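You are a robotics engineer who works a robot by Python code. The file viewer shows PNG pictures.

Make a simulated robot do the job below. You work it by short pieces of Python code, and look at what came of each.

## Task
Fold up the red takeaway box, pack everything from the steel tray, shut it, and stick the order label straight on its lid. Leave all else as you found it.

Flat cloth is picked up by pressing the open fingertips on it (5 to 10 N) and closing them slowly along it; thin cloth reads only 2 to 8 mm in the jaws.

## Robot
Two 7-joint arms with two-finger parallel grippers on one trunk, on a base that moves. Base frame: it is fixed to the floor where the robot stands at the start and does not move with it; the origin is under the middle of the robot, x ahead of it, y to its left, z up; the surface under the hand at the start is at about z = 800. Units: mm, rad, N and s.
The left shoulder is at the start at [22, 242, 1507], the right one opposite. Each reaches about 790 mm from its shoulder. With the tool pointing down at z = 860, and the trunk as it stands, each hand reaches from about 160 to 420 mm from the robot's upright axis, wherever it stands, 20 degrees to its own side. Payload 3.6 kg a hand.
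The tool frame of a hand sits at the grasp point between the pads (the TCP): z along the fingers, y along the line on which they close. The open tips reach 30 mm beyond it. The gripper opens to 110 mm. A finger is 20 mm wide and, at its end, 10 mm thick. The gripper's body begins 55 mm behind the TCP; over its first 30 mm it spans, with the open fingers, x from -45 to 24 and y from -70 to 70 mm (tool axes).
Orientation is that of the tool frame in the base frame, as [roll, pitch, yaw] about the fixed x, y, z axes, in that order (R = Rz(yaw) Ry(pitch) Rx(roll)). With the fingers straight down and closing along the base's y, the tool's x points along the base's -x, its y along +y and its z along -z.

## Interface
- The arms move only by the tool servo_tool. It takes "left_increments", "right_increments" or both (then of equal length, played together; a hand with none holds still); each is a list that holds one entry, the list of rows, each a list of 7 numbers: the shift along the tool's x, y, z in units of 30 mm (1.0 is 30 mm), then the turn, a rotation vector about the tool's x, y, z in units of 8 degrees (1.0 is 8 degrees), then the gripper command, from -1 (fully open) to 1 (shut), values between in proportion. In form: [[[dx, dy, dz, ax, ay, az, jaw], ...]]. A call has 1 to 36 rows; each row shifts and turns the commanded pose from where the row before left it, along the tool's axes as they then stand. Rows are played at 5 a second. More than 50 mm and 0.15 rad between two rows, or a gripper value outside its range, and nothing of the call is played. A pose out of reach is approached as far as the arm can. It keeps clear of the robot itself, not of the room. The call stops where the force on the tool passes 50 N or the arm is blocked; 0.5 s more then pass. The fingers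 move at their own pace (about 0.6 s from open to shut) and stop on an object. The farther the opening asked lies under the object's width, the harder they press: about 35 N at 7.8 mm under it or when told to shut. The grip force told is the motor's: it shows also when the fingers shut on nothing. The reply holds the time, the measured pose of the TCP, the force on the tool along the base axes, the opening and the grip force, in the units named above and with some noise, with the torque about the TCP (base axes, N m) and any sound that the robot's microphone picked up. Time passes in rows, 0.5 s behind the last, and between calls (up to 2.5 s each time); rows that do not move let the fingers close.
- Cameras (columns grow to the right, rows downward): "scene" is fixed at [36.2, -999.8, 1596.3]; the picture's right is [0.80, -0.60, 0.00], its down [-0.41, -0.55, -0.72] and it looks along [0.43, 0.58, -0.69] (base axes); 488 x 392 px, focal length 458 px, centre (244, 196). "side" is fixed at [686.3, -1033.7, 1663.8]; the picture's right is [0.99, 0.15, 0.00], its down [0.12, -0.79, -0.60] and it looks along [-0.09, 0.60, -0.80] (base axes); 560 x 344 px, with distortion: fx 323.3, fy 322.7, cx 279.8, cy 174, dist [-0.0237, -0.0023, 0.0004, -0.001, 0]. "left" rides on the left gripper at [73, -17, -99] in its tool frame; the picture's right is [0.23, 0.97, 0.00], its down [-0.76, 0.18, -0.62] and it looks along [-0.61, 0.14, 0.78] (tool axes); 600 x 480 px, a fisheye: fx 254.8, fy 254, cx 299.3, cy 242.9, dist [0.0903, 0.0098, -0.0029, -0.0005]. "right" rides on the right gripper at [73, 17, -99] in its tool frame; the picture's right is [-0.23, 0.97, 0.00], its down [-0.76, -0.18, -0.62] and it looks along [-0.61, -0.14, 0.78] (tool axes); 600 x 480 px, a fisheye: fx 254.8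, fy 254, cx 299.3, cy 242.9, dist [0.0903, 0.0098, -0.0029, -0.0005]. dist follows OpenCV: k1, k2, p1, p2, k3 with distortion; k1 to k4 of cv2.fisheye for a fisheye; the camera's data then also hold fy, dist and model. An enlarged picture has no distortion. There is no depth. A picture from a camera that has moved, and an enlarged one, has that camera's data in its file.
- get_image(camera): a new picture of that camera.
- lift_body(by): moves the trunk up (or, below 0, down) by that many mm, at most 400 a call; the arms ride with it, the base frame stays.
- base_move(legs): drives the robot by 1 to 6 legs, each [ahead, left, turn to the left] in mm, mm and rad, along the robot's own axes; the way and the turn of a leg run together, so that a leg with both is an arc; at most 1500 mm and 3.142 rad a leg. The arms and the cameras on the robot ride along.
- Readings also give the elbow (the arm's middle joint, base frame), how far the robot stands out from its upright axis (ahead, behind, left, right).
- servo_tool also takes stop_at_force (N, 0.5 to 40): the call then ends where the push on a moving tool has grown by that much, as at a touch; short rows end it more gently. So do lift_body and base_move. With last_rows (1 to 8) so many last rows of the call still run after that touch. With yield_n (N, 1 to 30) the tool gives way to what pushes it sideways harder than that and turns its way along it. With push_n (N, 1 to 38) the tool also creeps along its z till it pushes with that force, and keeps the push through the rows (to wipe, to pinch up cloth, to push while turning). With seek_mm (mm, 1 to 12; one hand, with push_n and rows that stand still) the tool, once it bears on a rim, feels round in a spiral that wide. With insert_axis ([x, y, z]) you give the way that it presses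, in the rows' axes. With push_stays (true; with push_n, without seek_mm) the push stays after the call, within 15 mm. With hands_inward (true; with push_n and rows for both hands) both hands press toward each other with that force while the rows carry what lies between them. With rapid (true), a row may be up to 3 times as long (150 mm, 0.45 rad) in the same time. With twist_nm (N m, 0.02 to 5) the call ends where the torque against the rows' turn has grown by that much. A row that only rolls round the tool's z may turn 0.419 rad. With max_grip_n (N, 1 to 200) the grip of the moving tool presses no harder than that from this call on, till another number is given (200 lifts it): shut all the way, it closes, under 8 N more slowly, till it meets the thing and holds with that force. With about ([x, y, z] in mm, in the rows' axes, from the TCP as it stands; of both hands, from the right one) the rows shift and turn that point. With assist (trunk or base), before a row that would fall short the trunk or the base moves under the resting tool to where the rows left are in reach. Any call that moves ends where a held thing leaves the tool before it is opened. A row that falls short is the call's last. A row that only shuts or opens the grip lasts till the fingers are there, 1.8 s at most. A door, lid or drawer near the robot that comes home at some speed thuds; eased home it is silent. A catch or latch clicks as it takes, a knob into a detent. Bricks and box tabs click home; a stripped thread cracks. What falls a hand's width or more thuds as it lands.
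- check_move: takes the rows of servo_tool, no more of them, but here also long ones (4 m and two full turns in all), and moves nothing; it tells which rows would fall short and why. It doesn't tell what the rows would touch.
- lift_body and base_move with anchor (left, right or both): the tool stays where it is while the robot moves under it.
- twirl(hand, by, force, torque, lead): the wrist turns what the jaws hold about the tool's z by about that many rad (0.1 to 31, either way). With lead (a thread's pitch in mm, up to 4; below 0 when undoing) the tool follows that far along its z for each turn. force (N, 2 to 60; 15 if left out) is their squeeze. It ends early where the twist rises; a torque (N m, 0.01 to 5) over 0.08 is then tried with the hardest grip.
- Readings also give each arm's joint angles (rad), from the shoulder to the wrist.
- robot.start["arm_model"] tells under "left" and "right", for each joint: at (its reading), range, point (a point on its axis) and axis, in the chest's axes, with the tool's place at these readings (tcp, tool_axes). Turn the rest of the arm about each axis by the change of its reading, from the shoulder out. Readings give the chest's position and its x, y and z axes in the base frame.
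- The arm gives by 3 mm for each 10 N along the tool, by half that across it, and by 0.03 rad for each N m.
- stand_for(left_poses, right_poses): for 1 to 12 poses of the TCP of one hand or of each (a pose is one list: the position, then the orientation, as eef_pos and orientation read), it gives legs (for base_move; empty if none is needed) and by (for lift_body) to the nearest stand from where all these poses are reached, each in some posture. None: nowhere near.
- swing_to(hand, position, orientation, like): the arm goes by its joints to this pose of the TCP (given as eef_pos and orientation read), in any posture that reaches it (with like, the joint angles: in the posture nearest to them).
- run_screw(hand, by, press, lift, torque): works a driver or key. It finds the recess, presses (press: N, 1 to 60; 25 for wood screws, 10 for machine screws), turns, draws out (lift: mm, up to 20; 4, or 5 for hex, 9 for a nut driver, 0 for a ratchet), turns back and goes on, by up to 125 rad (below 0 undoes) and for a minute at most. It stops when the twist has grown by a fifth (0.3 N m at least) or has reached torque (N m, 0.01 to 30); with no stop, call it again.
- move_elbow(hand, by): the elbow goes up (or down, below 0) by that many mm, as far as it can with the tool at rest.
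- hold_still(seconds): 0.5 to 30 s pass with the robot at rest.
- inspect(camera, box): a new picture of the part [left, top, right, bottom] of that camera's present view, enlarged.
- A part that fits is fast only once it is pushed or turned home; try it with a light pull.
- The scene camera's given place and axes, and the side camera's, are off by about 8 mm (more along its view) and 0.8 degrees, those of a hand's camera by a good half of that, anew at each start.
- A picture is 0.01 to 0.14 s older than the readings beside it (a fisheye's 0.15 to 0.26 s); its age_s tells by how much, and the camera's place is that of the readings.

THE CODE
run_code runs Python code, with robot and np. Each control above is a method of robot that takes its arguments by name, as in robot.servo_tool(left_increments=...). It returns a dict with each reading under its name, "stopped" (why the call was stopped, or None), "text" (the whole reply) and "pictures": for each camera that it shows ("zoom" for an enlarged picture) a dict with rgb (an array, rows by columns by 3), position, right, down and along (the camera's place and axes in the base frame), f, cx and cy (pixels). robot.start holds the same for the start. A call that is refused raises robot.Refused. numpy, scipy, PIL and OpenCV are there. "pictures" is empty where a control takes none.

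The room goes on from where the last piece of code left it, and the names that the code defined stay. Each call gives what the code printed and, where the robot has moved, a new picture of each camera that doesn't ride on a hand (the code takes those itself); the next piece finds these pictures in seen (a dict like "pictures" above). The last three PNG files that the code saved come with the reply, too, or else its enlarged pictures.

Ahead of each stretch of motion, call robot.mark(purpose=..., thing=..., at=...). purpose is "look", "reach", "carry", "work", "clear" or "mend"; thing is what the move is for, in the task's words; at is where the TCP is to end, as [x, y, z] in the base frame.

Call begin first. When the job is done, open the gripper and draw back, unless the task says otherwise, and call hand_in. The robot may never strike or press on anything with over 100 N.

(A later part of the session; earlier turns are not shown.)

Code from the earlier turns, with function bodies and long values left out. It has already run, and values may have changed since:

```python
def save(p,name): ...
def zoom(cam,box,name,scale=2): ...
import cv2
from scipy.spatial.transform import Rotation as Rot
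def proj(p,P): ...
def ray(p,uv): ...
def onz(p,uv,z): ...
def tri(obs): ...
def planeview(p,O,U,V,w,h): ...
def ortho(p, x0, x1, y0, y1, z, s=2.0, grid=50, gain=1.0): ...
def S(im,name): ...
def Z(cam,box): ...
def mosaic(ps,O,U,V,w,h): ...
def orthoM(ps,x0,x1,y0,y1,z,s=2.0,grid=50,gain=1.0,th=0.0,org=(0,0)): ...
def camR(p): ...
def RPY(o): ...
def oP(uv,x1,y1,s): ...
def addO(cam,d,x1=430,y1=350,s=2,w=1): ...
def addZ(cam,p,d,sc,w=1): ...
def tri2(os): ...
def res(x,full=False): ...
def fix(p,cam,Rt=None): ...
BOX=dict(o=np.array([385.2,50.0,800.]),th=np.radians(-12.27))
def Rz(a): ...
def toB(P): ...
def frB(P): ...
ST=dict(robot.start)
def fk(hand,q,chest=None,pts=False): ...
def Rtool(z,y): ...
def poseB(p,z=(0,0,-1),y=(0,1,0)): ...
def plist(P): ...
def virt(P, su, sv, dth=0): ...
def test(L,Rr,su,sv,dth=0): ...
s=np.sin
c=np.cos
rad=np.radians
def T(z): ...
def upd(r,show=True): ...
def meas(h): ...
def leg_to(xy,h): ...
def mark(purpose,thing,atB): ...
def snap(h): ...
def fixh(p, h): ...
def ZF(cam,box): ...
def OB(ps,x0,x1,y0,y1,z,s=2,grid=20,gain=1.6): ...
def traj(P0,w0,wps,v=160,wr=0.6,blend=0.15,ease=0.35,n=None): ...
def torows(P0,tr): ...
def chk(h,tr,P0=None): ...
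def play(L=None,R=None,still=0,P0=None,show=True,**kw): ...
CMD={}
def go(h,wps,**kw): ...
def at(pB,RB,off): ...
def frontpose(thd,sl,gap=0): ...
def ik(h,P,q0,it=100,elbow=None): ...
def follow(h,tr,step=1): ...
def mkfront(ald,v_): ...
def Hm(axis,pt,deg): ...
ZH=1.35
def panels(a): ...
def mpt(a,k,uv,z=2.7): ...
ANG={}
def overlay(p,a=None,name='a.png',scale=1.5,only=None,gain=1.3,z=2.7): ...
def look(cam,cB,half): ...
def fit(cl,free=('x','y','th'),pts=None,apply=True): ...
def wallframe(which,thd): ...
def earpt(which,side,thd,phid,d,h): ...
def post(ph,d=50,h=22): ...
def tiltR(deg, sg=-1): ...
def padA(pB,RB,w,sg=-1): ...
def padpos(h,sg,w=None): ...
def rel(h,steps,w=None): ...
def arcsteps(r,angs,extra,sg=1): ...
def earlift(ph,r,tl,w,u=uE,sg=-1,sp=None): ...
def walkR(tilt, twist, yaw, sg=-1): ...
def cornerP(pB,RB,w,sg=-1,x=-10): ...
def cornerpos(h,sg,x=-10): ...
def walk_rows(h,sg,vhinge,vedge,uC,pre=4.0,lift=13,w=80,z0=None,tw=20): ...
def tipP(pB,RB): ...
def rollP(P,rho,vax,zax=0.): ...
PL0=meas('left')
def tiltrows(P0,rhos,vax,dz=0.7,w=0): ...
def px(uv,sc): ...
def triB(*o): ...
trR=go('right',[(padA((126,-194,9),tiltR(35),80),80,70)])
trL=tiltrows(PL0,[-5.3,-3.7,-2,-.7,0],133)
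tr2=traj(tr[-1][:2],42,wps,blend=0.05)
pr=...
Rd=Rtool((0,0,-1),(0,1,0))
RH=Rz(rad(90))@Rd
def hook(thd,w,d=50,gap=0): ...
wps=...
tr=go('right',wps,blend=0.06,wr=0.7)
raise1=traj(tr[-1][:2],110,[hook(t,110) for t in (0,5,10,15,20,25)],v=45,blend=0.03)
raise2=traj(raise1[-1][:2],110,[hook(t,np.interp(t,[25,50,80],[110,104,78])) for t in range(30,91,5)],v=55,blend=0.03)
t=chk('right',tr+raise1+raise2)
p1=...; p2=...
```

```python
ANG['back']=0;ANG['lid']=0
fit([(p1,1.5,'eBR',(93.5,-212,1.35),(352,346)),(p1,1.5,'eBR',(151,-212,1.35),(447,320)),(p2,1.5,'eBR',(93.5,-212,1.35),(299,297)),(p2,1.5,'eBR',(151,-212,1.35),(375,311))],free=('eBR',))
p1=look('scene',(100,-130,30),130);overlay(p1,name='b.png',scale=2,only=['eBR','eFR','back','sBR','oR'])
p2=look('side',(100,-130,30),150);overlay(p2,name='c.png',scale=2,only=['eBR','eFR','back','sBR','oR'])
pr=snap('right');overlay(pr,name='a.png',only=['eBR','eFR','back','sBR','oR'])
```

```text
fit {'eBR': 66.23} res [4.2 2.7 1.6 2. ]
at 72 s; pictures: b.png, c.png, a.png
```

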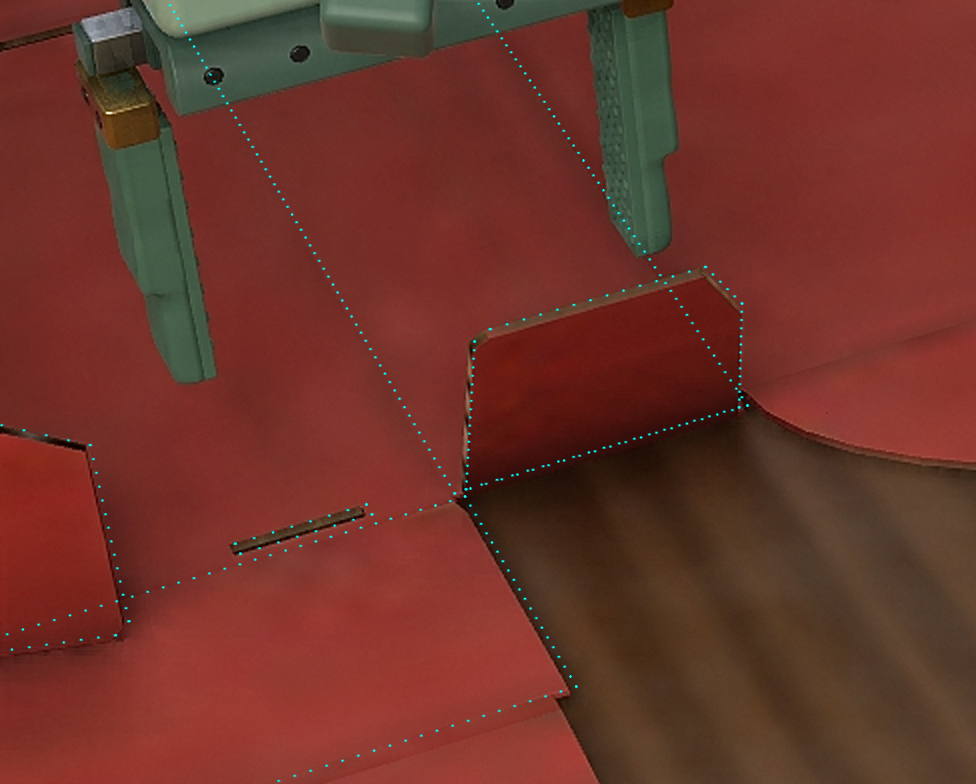

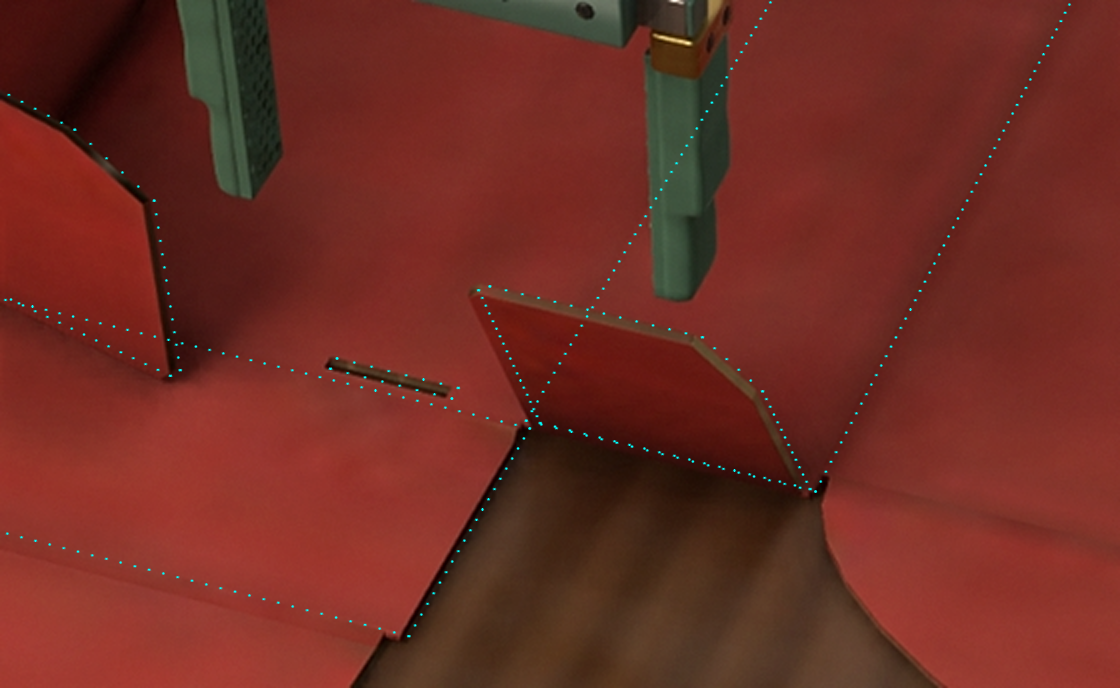

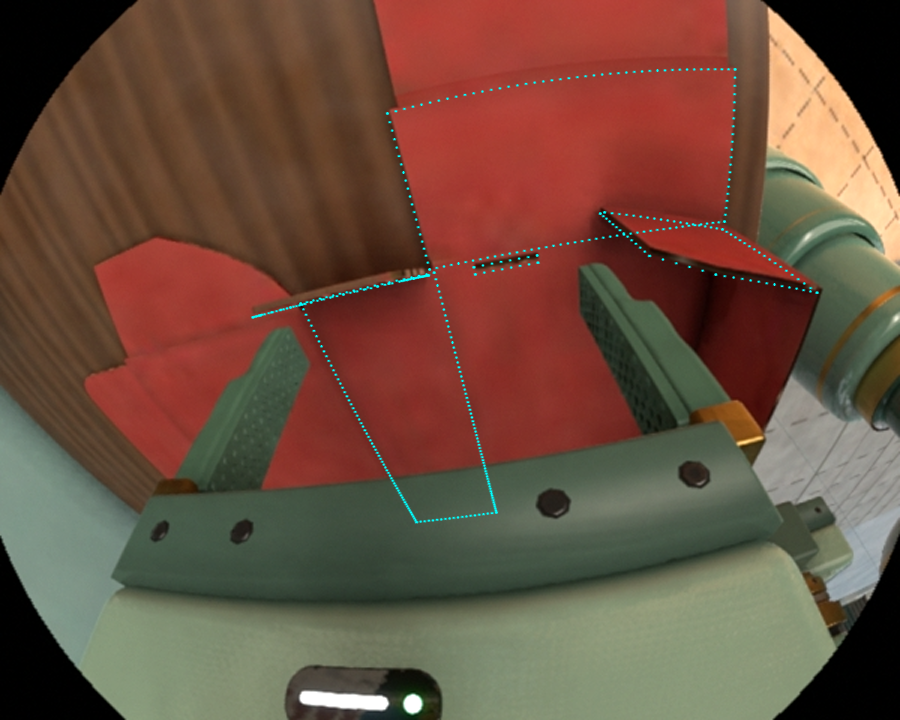

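```python
mark('work','hold the red takeaway box down by its front wall',toB(meas('left')[0]))
r=upd(robot.servo_tool(left_increments=[[[0,0,0,0,0,0,1]]*4],push_n=20,push_stays=True))
def hook(thd,w,ph,nn=38,gap=0):
    H,b,n=wallframe('B',thd); d=nn/s(rad(ph)); p=earpt('B','R',thd,ph,d,81-4*d/57)+gap*b
    return (padA(p,RH,w),w)
tr=go('right',[(padA((160,-147,74),RH,110),110,100),(padA((174,-147,56),RH,110),110,100),hook(0,110,66,gap=7)+(70,)],blend=0.06)
mark('mend','back right ear of the red takeaway box',toB(tr[-1][0]))
play(R=tr);print(padpos('right',-1))
p1=look('scene',(0,-40,0),260);overlay(p1,name='a.png',scale=2,only=[])
p2=look('side',(60,0,0),420);overlay(p2,name='b.png',scale=2,only=[])
pr=snap('right');overlay(pr,name='c.png',only=['eBR','eFR','back','sBR','oR'])
```

```text
t 73.4 stopped: None
  > left_mean force: [-1.48, 1.9, 16.1]
  > left_still pressing with: 20
  > right_mean force: [-0.07, 0.02, -0.13]
  > left joints allow a turn about the tool's z of: [3.491, -1.047]
  left B [-87.3  39.9  55.8] z [ 0.001 -0.013 -1.   ] y [ 1.    -0.002  0.001] F [-2.3  2.1 20.3] w 2.5 g 35.6
  right B [  80.6 -145.8  109.6] z [-0.005 -0.003 -1.   ] y [-1.    -0.001  0.005] F [ 0.2 -0.6 -0.8] w 107.9 g 0.0
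t 75.1 stopped: None
  > left_still pressing with: 20
  > right joints allow a turn about the tool's z of: [1.396, -4.189]
  left B [-87.3  39.9  55.8] z [ 0.003 -0.013 -1.   ] y [1.    0.001 0.003] F [-0.8  1.6 20.5] w 2.5 g 35.0
  right B [ 116.4 -145.    69.6] z [ 0.006  0.    -1.   ] y [-1.    -0.001 -0.006] F [-0.5  0.5  0. ] w 107.9 g 0.0
   right err [0.3 2.4 0.2]
[ 170.48  -144.921   39.902]
at 75 s; pictures: scene, side, a.png, b.png, c.png
```

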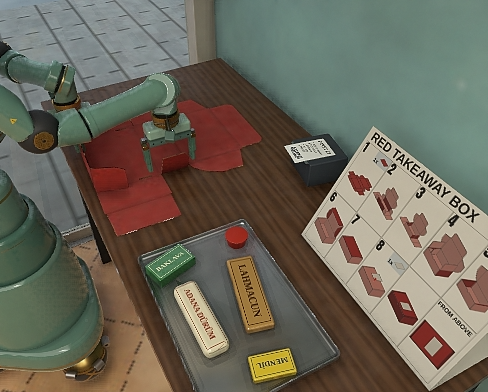

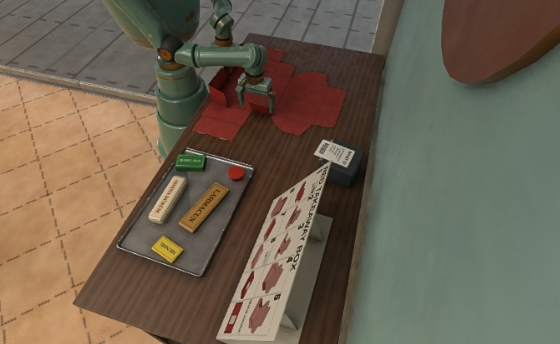

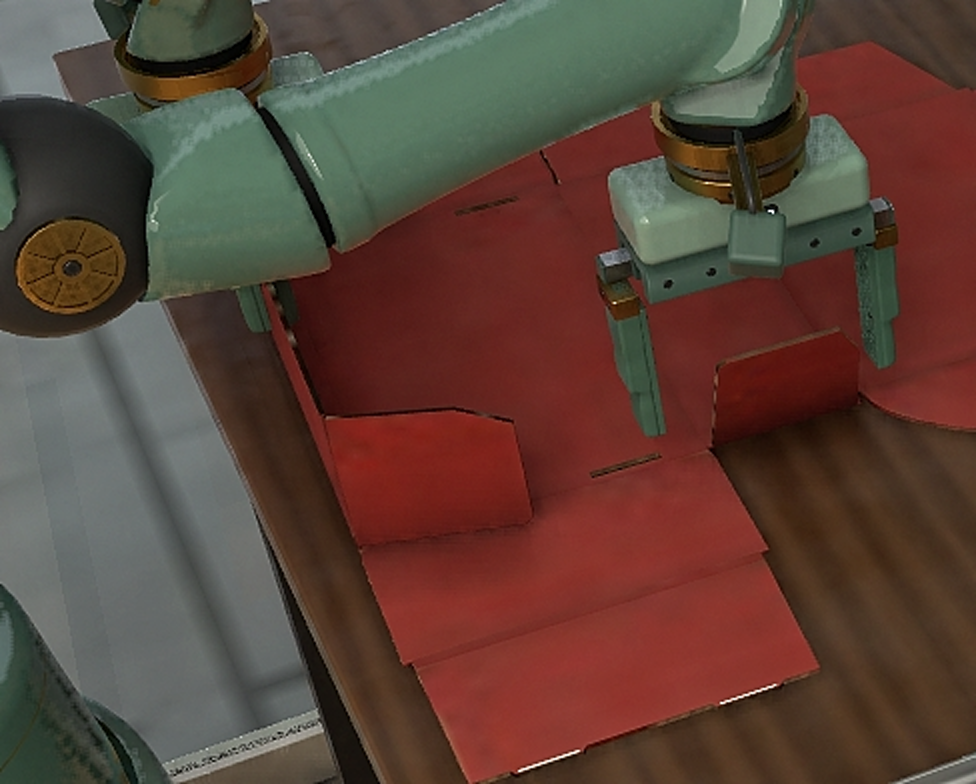

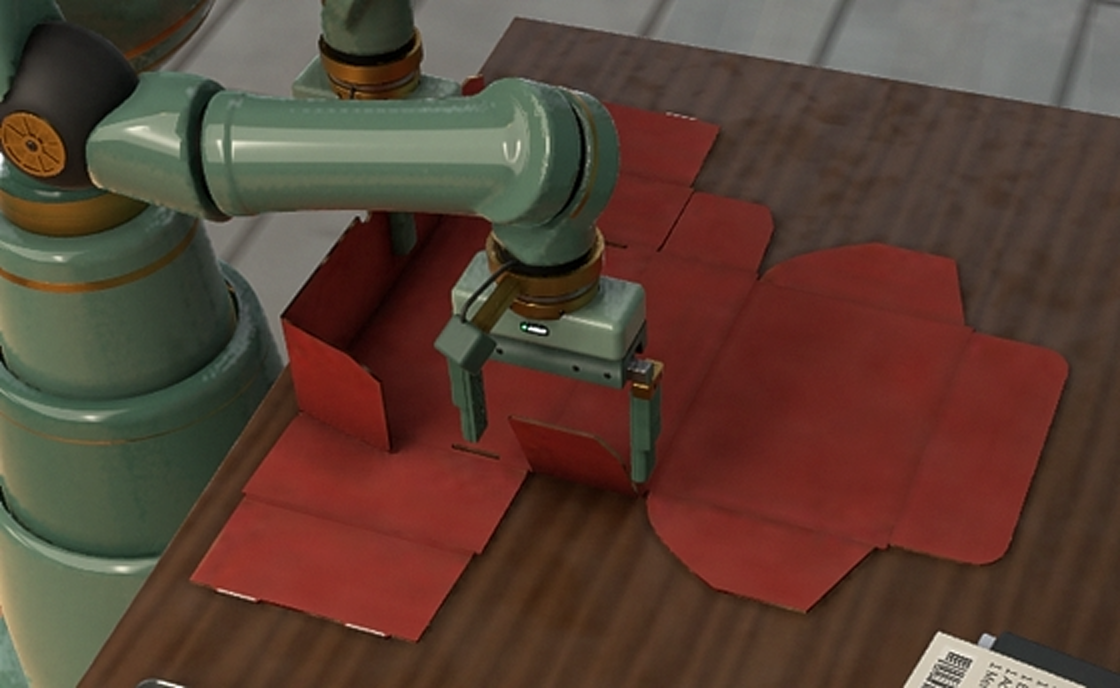

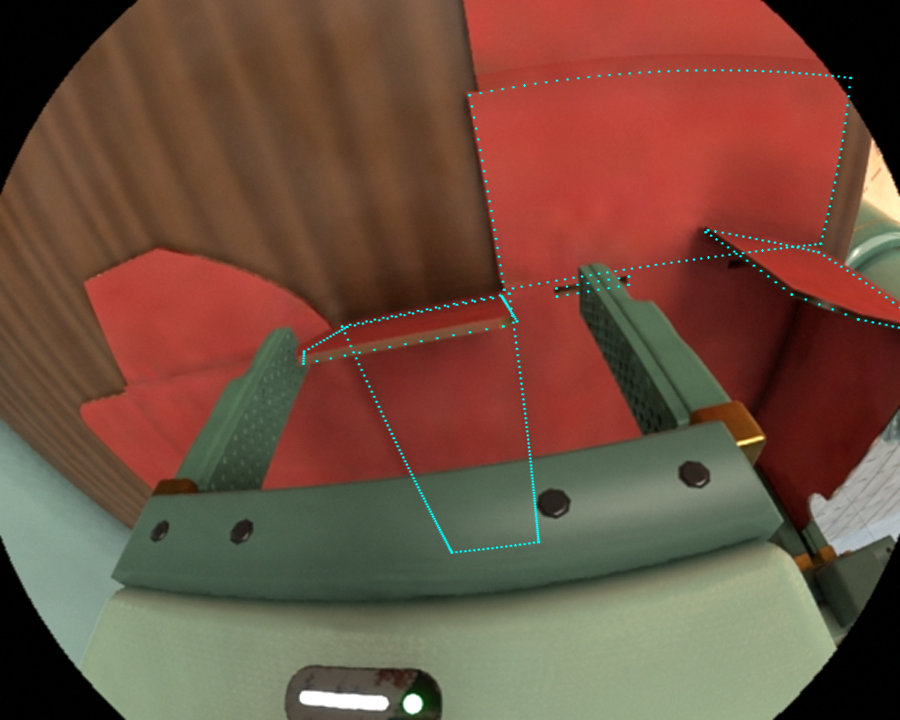

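```python
fit([(p1,2,'bottom',(45.8,-126.7),(626,466)),(p1,2,'bottom',(45.8,126.7),(486,206)),(p1,2,'iR',(80.5,-304),(819,666)),(p1,2,'iR',(-80.5,-304),(471,782)),(p1,2,'dL',(305.5,195.5),(869,42)),
     (p2,2,'iL',(80.5,304),(719,125)),(p2,2,'iR',(80.5,-304),(415,638)),(p2,2,'iR',(-80.5,-304),(191,579)),(p2,2,'dL',(305.5,195.5),(955,259)),(p2,2,'dR',(305.5,-195.5),(806,609)),
     (p1,2,'eBR',(93.5,-212,1.35),(721,364)),(p1,2,'eBR',(151,-212,1.35),(836,331)),(p2,2,'eBR',(93.5,-212,1.35),(512,418)),(p2,2,'eBR',(151,-212,1.35),(596,436))],free=('x','y','th','eBR'))
def hook(thd,w,ph,d=41,gap=0):
    H,b,n=wallframe('B',thd); p=earpt('B','R',thd,ph,d,81-4*d/57)+gap*b
    return (padA(p,RH,w),w)
print(padpos('right',-1))
raise1=go('right',[hook(t,108,ph) for t,ph in((0,66),(4,67),(8,70),(13,74),(18,78))],v=30,blend=0.03)
mark('work','fold up the back wall of the red takeaway box',toB(raise1[-1][0]))
play(R=raise1,still=3);print(padpos('right',-1))
ANG.update(back=16,lid=-8,eBR=76)
oo=['eBR','eFR','back','sBR','oR','lid','dR']
p1=look('scene',(130,-130,40),130);overlay(p1,name='a.png',scale=1.5,only=oo)
p2=look('side',(160,-100,40),250);overlay(p2,name='b.png',scale=1.5,only=oo)
pr=snap('right');overlay(pr,name='c.png',only=oo)
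```

```text
fit {'x': -1.63, 'y': 1.08, 'th': -0.07, 'eBR': 65.44} res [1.5 1.  0.7 1.4 0.5 2.  1.8 0.4 1.  0.4 1.3 0.7 0.7 0.7]
[ 172.292 -145.788   39.902]
t 77.5 stopped: None
  > left_mean force: [-4.23, 4.56, 20.56]
  > left_still pressing with: 20
  > right_mean force: [6.98, -1.8, 2.01]
  > right joints allow a turn about the tool's z of: [1.222, -4.189]
  left B [-86.2  39.2  56. ] z [-0.003 -0.014 -1.   ] y [ 1.    -0.008 -0.003] F [-5.4  2.5 20. ] w 2.5 g 35.0
  right B [  95.1 -140.2   94.9] z [ 0.013  0.002 -1.   ] y [-1.     0.006 -0.013] F [ 7.6 -0.2  2. ] w 109.4 g 3.3
   right err [ 1.2 -1.1  1.3]
[ 150.156 -140.397   65.591]
at 78 s; pictures: scene, side, a.png, b.png, c.png
```

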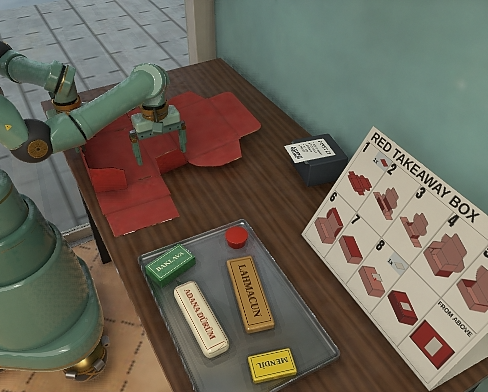

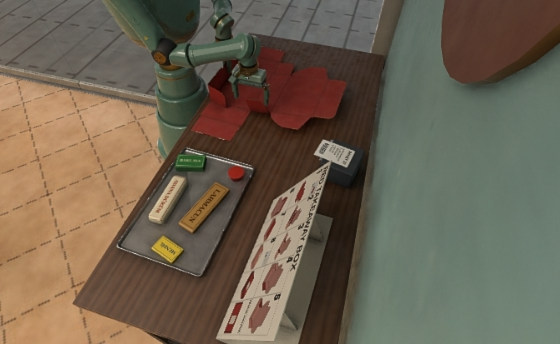

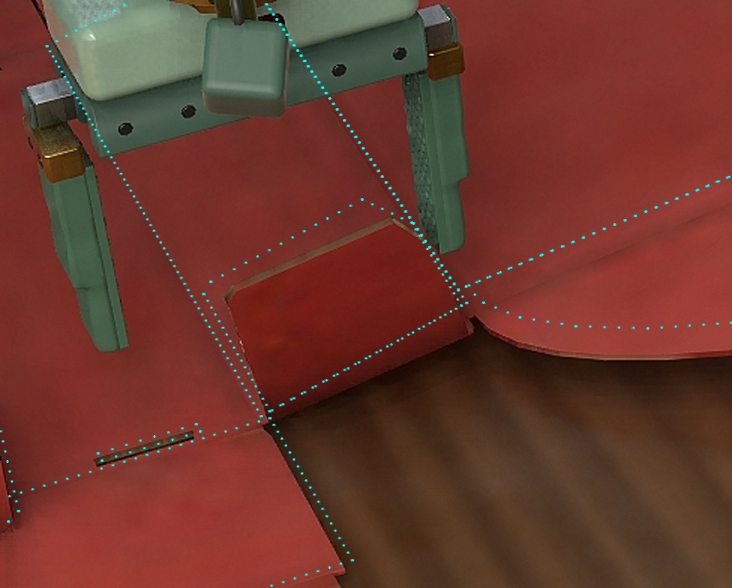

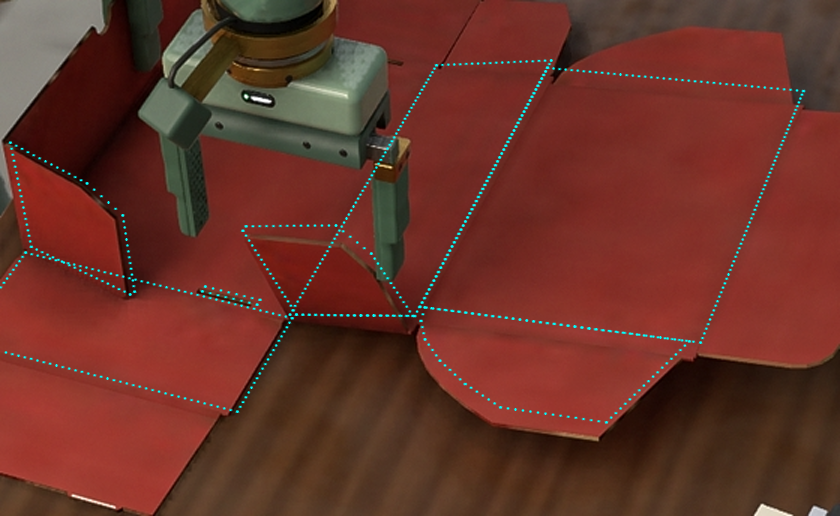

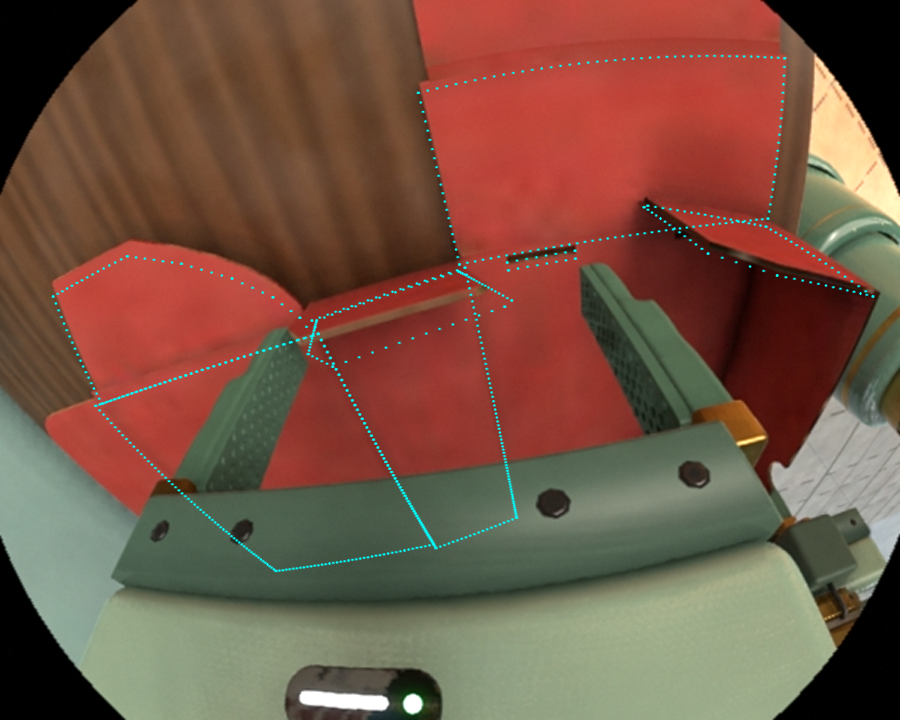

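```python
def earframe(which,side,thd,phid):
    sg=1 if side=='L' else -1; H,b,n=wallframe(which,thd)
    a=c(rad(phid))*np.array([0,sg,0])+s(rad(phid))*n
    return H+np.array([0,sg*130.5,0]),a,b
def eargrip(thd,phid,gam,d=69,h=32):
    O,a,b=earframe('B','R',thd,phid); g=rad(gam)
    z=-(c(g)*a+s(g)*b); x=-s(g)*a+c(g)*b
    return at(O+d*a+h*b,np.stack([x,np.cross(z,x),z],1),(0,0,15))
def shiftP(P,d): return (P[0]+Rz(BOX['th'])@np.asarray(d,float),P[1])
Pg=eargrip(2,84,14)
wps=[(padA((160,-142,56),RH,110),110,40),(padA((176,-147,54),RH,110),110,60),(tipP((124,-152,56),Rz(rad(120))@Rd),110,100),(tipP((120,-150,55),Rz(rad(150))@Rd),110,100),(shiftP(Pg,(0,-8,0)),64,100)]
tr=go('right',wps,blend=0.06,wr=0.7)
rs_=traj(tr[-1][:2],64,[(eargrip(2,96,14),0)]+[(eargrip(t,96,np.interp(t,[2,48,91],[14,14,59])),0) for t in list(range(8,91,6))+[91]],v=45,wr=0.45)
t=chk('right',tr);t2=chk('right',tr+rs_)
if 'every row' in t and 'every row' in t2:
    mark('mend','back right ear of the red takeaway box',toB(tr[-1][0]))
    play(R=tr)
    ANG.update(back=2,lid=-2,eBR=66)
    p1=look('scene',(110,-130,40),150);overlay(p1,name='a.png',scale=2,only=oo)
    p2=look('side',(130,-100,40),200);overlay(p2,name='b.png',scale=2,only=oo)
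    pr=snap('right');overlay(pr,name='c.png',only=oo)
```

```text
right 17 rows: every row is in reach
right 37 rows: every row is in reach
t 81.2 stopped: None
  > left_still pressing with: 20
  > right joints allow a turn about the tool's z of: [4.014, -2.443]
  left B [-86.2  39.2  56. ] z [-0.003 -0.014 -1.   ] y [ 1.    -0.008 -0.003] F [-4.1  4.1 20.4] w 2.5 g 35.1
  right B [ 118.  -147.7   83.8] z [-0.221  0.101 -0.97 ] y [ 0.004 -0.994 -0.105] F [ 0.4 -0.   0.9] w 64.0 g 0.1
   right err [-0.7 -0.5 -1.8]
at 81 s; pictures: scene, side, a.png, b.png, c.png
```

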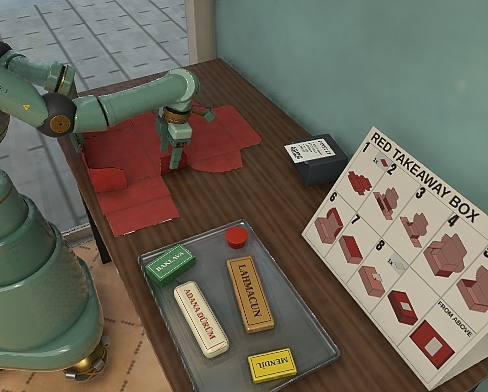

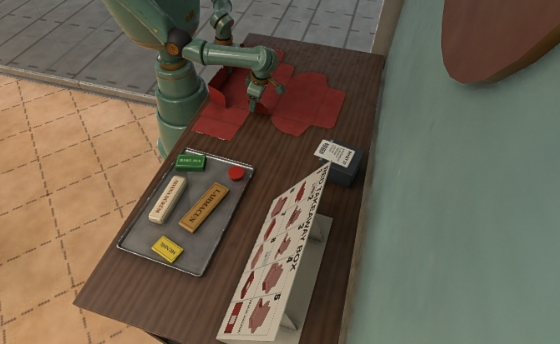

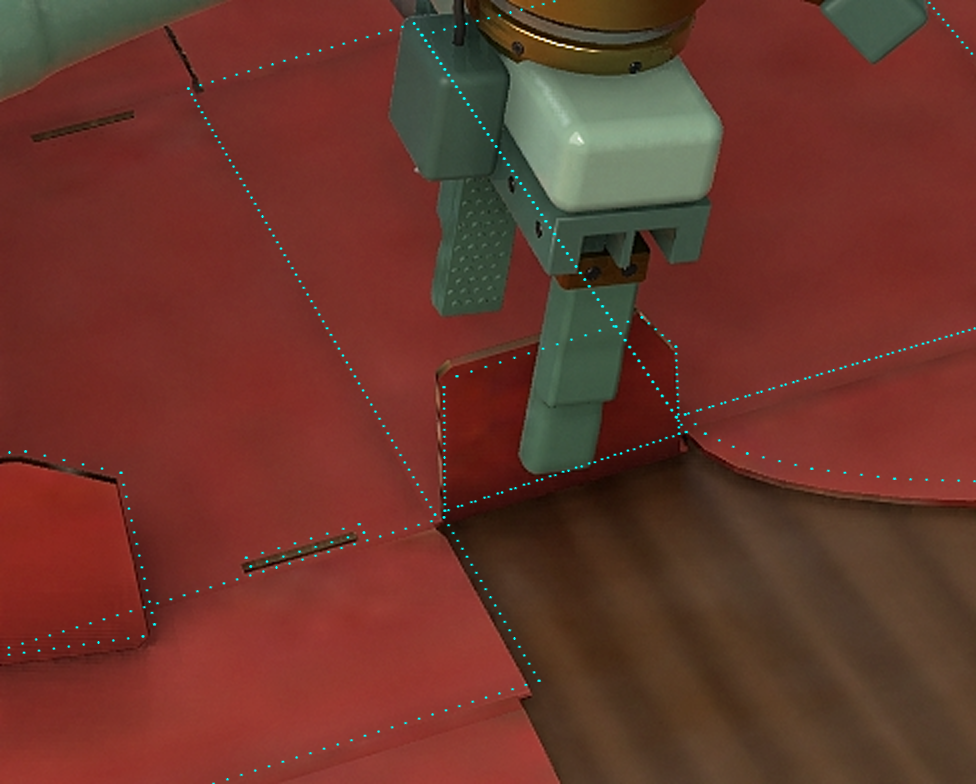

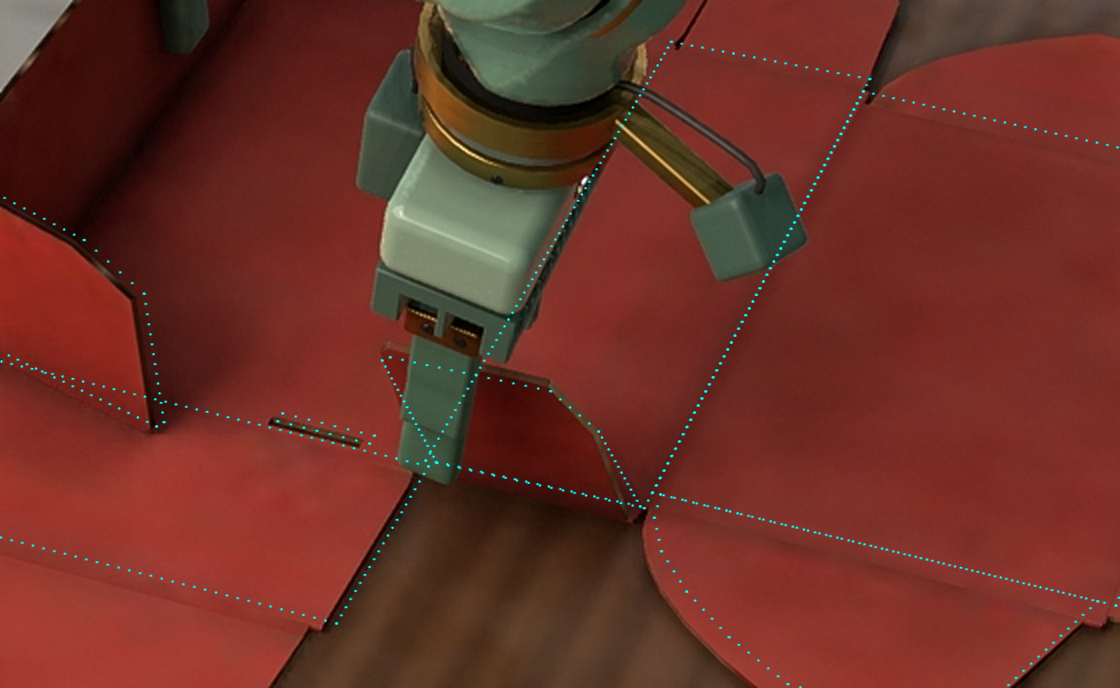

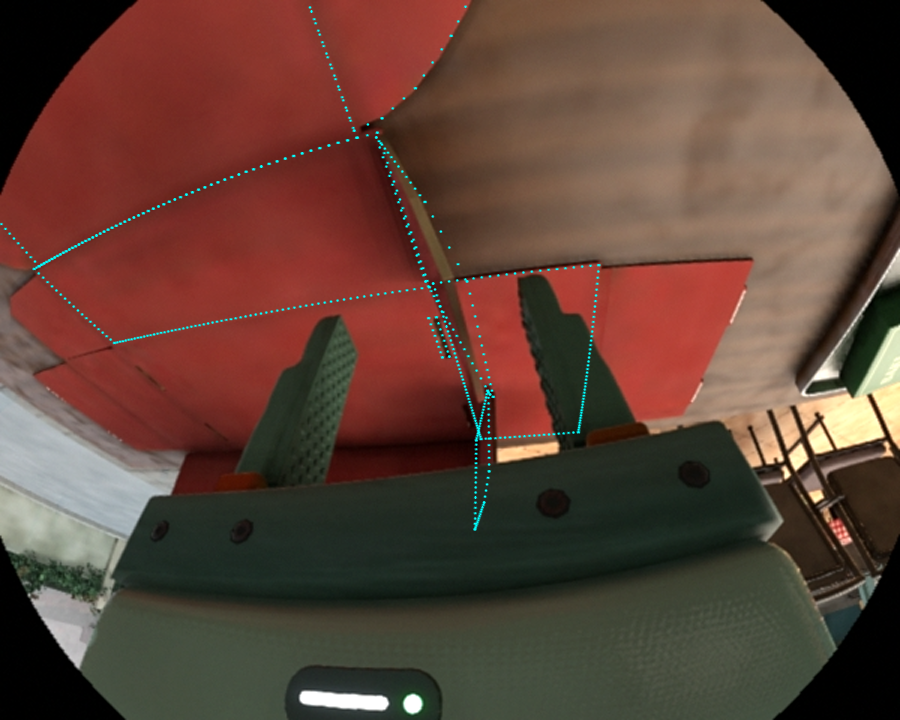

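```python
ANG.update(back=0,lid=0)
pl=snap('left')
fit([(p1,2,'bottom',(45.8,-126.7),(300,554)),(p1,2,'bottom',(45.8,126.7),(83,126)),(p1,2,'oR',(88,-217),(530,696)),(p2,2,'bottom',(45.8,-126.7),(315,432)),(p2,2,'oR',(88,-217),(323,629)),
     (p2,2,'dL',(244,195.5),(1095,35)),(p2,2,'lid',(338.5,-122),(1103,627)),(pr,1.5,'iR',(80.5,-304),(751,259)),
     (p1,2,'eBR',(93.5,-212,1.35),(440,372)),(p2,2,'eBR',(151,-212,1.35),(549,381))],free=('x','y','th','eBR'))
Pg=eargrip(0,96,14)
Pm=eargrip(0,90,14)
tr=go('right',[(Pm,24,60),(Pg,0,40)],blend=0.03)
mark('reach','back right ear of the red takeaway box',toB(tr[-1][0]))
play(R=tr,still=3)
```

```text
fit {'x': -1.39, 'y': -2.8, 'th': -0.52, 'eBR': 72.01} res [0.2 1.3 1.4 0.2 0.4 0.9 2.  6.9 4.  1.8]
t 82.9 stopped: None
  > left_mean force: [-3.33, 3.63, 19.92]
  > left_still pressing with: 20
  > right_mean force: [0.95, 0.8, 1.9]
  > right joints allow a turn about the tool's z of: [3.84, -2.618]
  left B [-85.2  41.2  56. ] z [-0.001 -0.014 -1.   ] y [ 1.     0.001 -0.001] F [-3.2  2.9 19.3] w 2.5 g 35.2
  right B [ 120.1 -120.4   84.4] z [-0.247 -0.101 -0.964] y [-0.005 -0.994  0.106] F [0.5 0.4 2.5] w 2.1 g 35.0
   right err [-1.5  1.4 -0. ]
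at 83 s; pictures: scene, side
```

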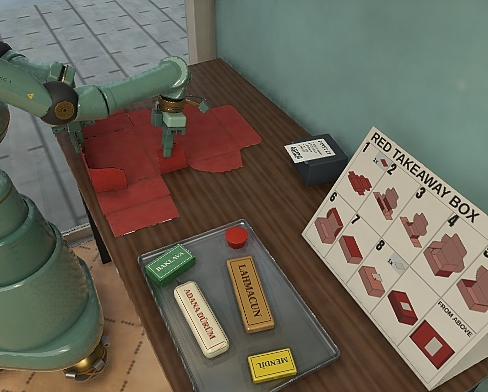

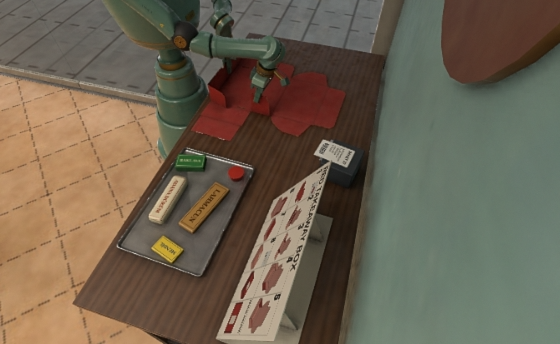

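```python
def rotB(P,axis,ptB,deg):
    Rb=Rz(BOX['th']);M=Rb@Rot.from_rotvec(np.asarray(axis,float)*rad(deg)).as_matrix()@Rb.T;o=frB(ptB)
    return (o+M@(P[0]-o),M@P[1])
PR0=meas('right')
tr=go('right',[(rotB(PR0,(0,-1,0),(86,0,ZH),t),0) for t in range(4,47,6)],v=45,wr=0.35,blend=0.03)
mark('work','fold up the back wall of the red takeaway box',toB(tr[-1][0]))
play(R=tr,still=3);print(ST['right_wrist_torque'])
ANG.update(back=44,lid=-4,eBR=96)
p1=look('scene',(110,-100,80),260);overlay(p1,name='a.png',scale=2,only=oo)
p2=look('side',(130,-60,80),330);overlay(p2,name='b.png',scale=2,only=oo+['tuck'])
pr=snap('right');overlay(pr,name='c.png',only=oo)
```

```text
t 86.4 stopped: None
  > left_mean force: [-3.51, 3.15, 19.5]
  > left_still pressing with: 20
  > right_mean force: [3.92, -0.49, 2.34]
  > right joints allow a turn about the tool's z of: [0.0, -3.84]
  left B [-84.9  41.1  56. ] z [-0.002 -0.013 -1.   ] y [ 1.     0.005 -0.002] F [-4.3  3.1 19.4] w 2.5 g 35.5
  right B [  51.8 -119.9   85. ] z [ 0.531 -0.093 -0.843] y [-0.07  -0.995  0.066] F [4.  0.1 1.6] w 2.1 g 34.9
   right err [1.8 0.5 1.4]
[0.06, -0.08, 0.02]
at 86 s; pictures: scene, side, a.png, b.png, c.png
```

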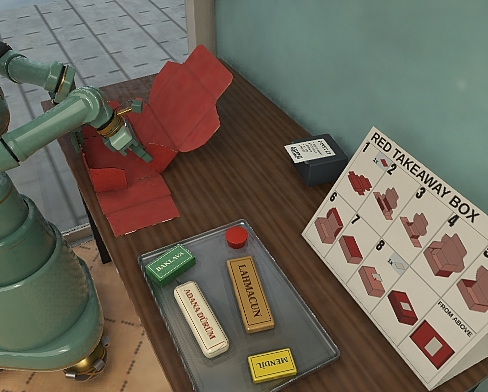

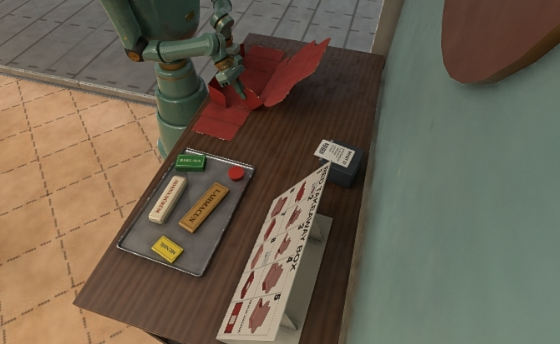

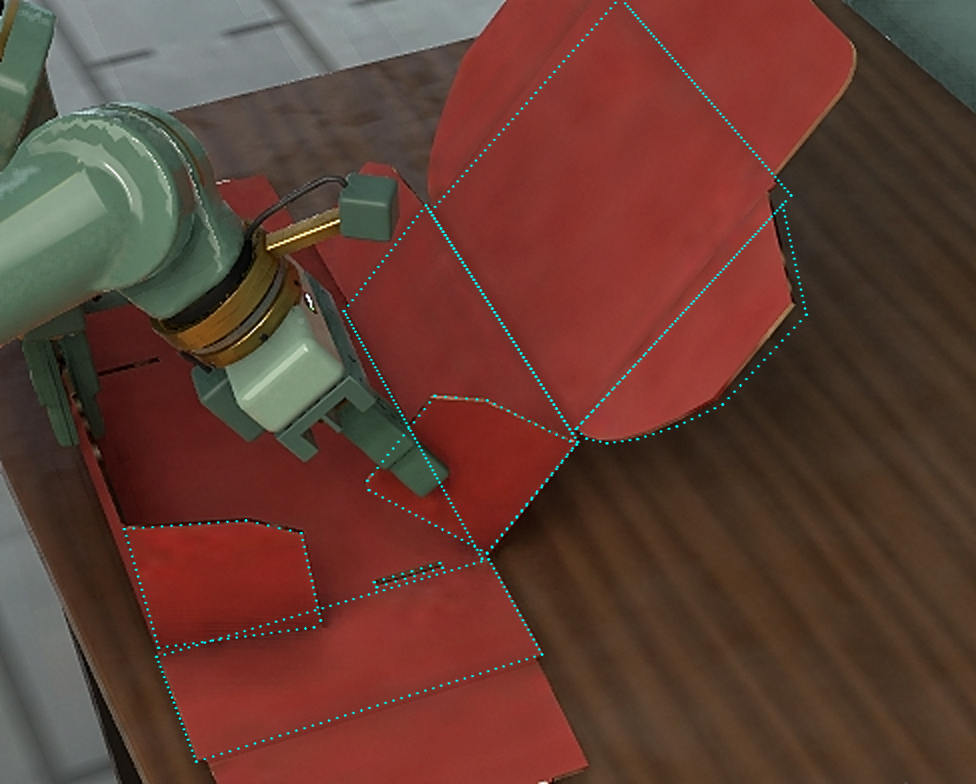

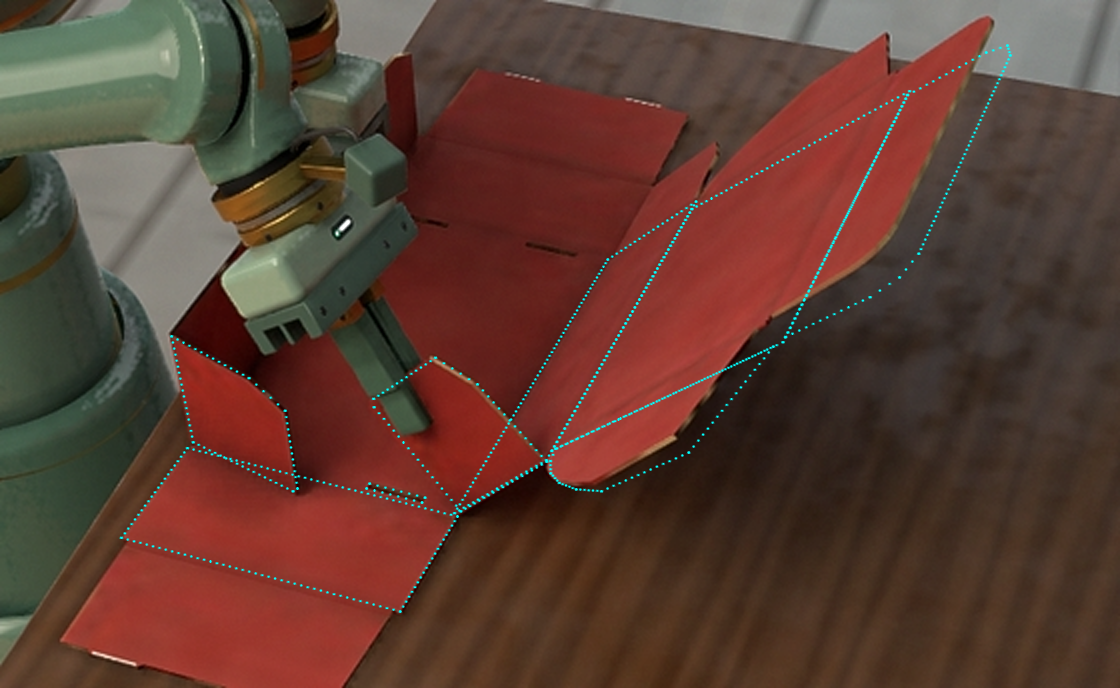

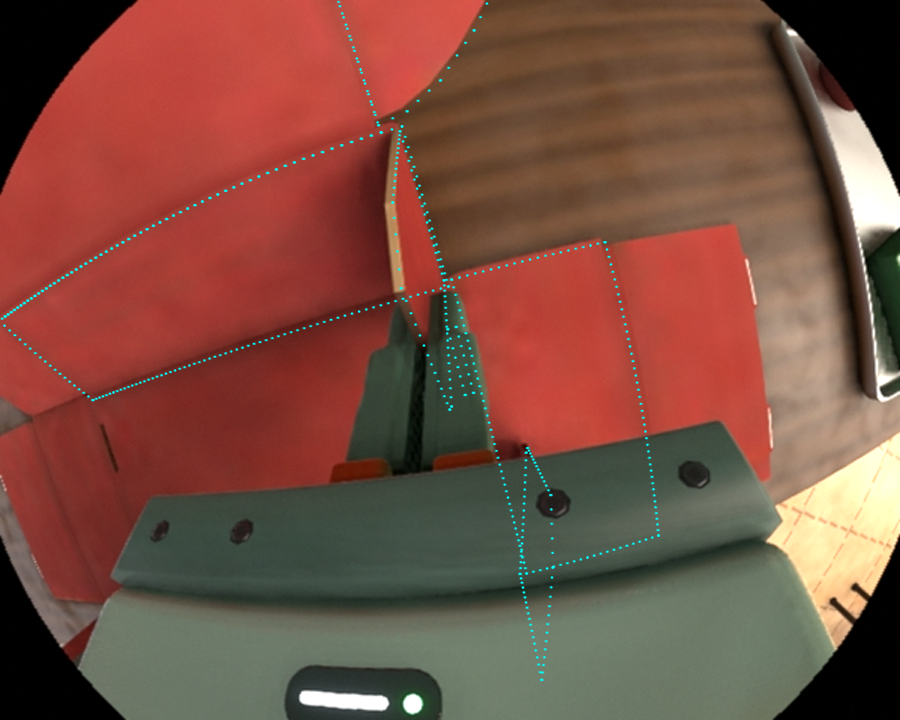

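```python
PR1=meas('right')
def pivotP(P,deg):
    o=P[0]+15*P[1][:,2]; M=Rot.from_rotvec(P[1][:,1]*rad(deg)).as_matrix(); return (o+M@(P[0]-o),M@P[1])
def raiseP(dth,keep=0): return rotB(pivotP(PR1,-(dth-keep)),(0,-1,0),(86,0,ZH),dth)
def toolpt(P,o): return toB(P[0]+P[1]@np.asarray(o,float))
Pe=raiseP(42,-1); print(Rz(BOX['th']).T@Pe[1][:,2],toolpt(Pe,(0,0,30)),toolpt(Pe,(-24,0,-55)),toolpt(Pe,(-45,0,-70)))
tr=go('right',[(raiseP(t,-t/42),0) for t in range(6,43,6)],v=35,wr=0.35,blend=0.03)
t=chk('right',tr)
if 'every row' in t and (Rz(BOX['th']).T@Pe[1][:,2])[0]<0.6:
    mark('work','fold up the back wall of the red takeaway box',toB(tr[-1][0]))
    play(R=tr,still=3);print(ST['right_wrist_torque'],toolpt(meas('right'),(-24,0,-55)))
    ANG.update(back=83,lid=0,eBR=96)
    p1=look('scene',(0,-130,50),140);overlay(p1,name='a.png',scale=2,only=oo+['front'])
    p2=look('side',(20,-130,60),170);overlay(p2,name='b.png',scale=2,only=oo+['front'])
    pr=snap('right');overlay(pr,name='c.png',only=oo)
```

```text
[ 0.516 -0.052 -0.855] [  26.703 -122.059   23.719] [ -37.614 -115.679   83.915] [ -63.229 -113.193   85.837]
right 10 rows: every row is in reach
t 89.1 stopped: None
  > left_mean force: [-3.98, 3.53, 19.5]
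  > left_still pressing with: 20
  > right_mean force: [5.3, -2.04, 9.01]
  > right joints allow a turn about the tool's z of: [0.0, -4.189]
  left B [-84.6  41.2  55.3] z [-0.004 -0.011 -1.   ] y [ 1.    -0.002 -0.004] F [-3.8  2.7 19.7] w 2.9 g 35.1
  right B [  11.  -122.3   53.5] z [ 0.54  -0.066 -0.839] y [-0.1   -0.995  0.013] F [ 4.7 -0.3  9.2] w 2.1 g 34.4
   right err [-0.3 -1.9  4.1]
[-0.35, -0.57, -0.01] [ -38.801 -116.887   86.598]
at 89 s; pictures: scene, side, a.png, b.png, c.png
```

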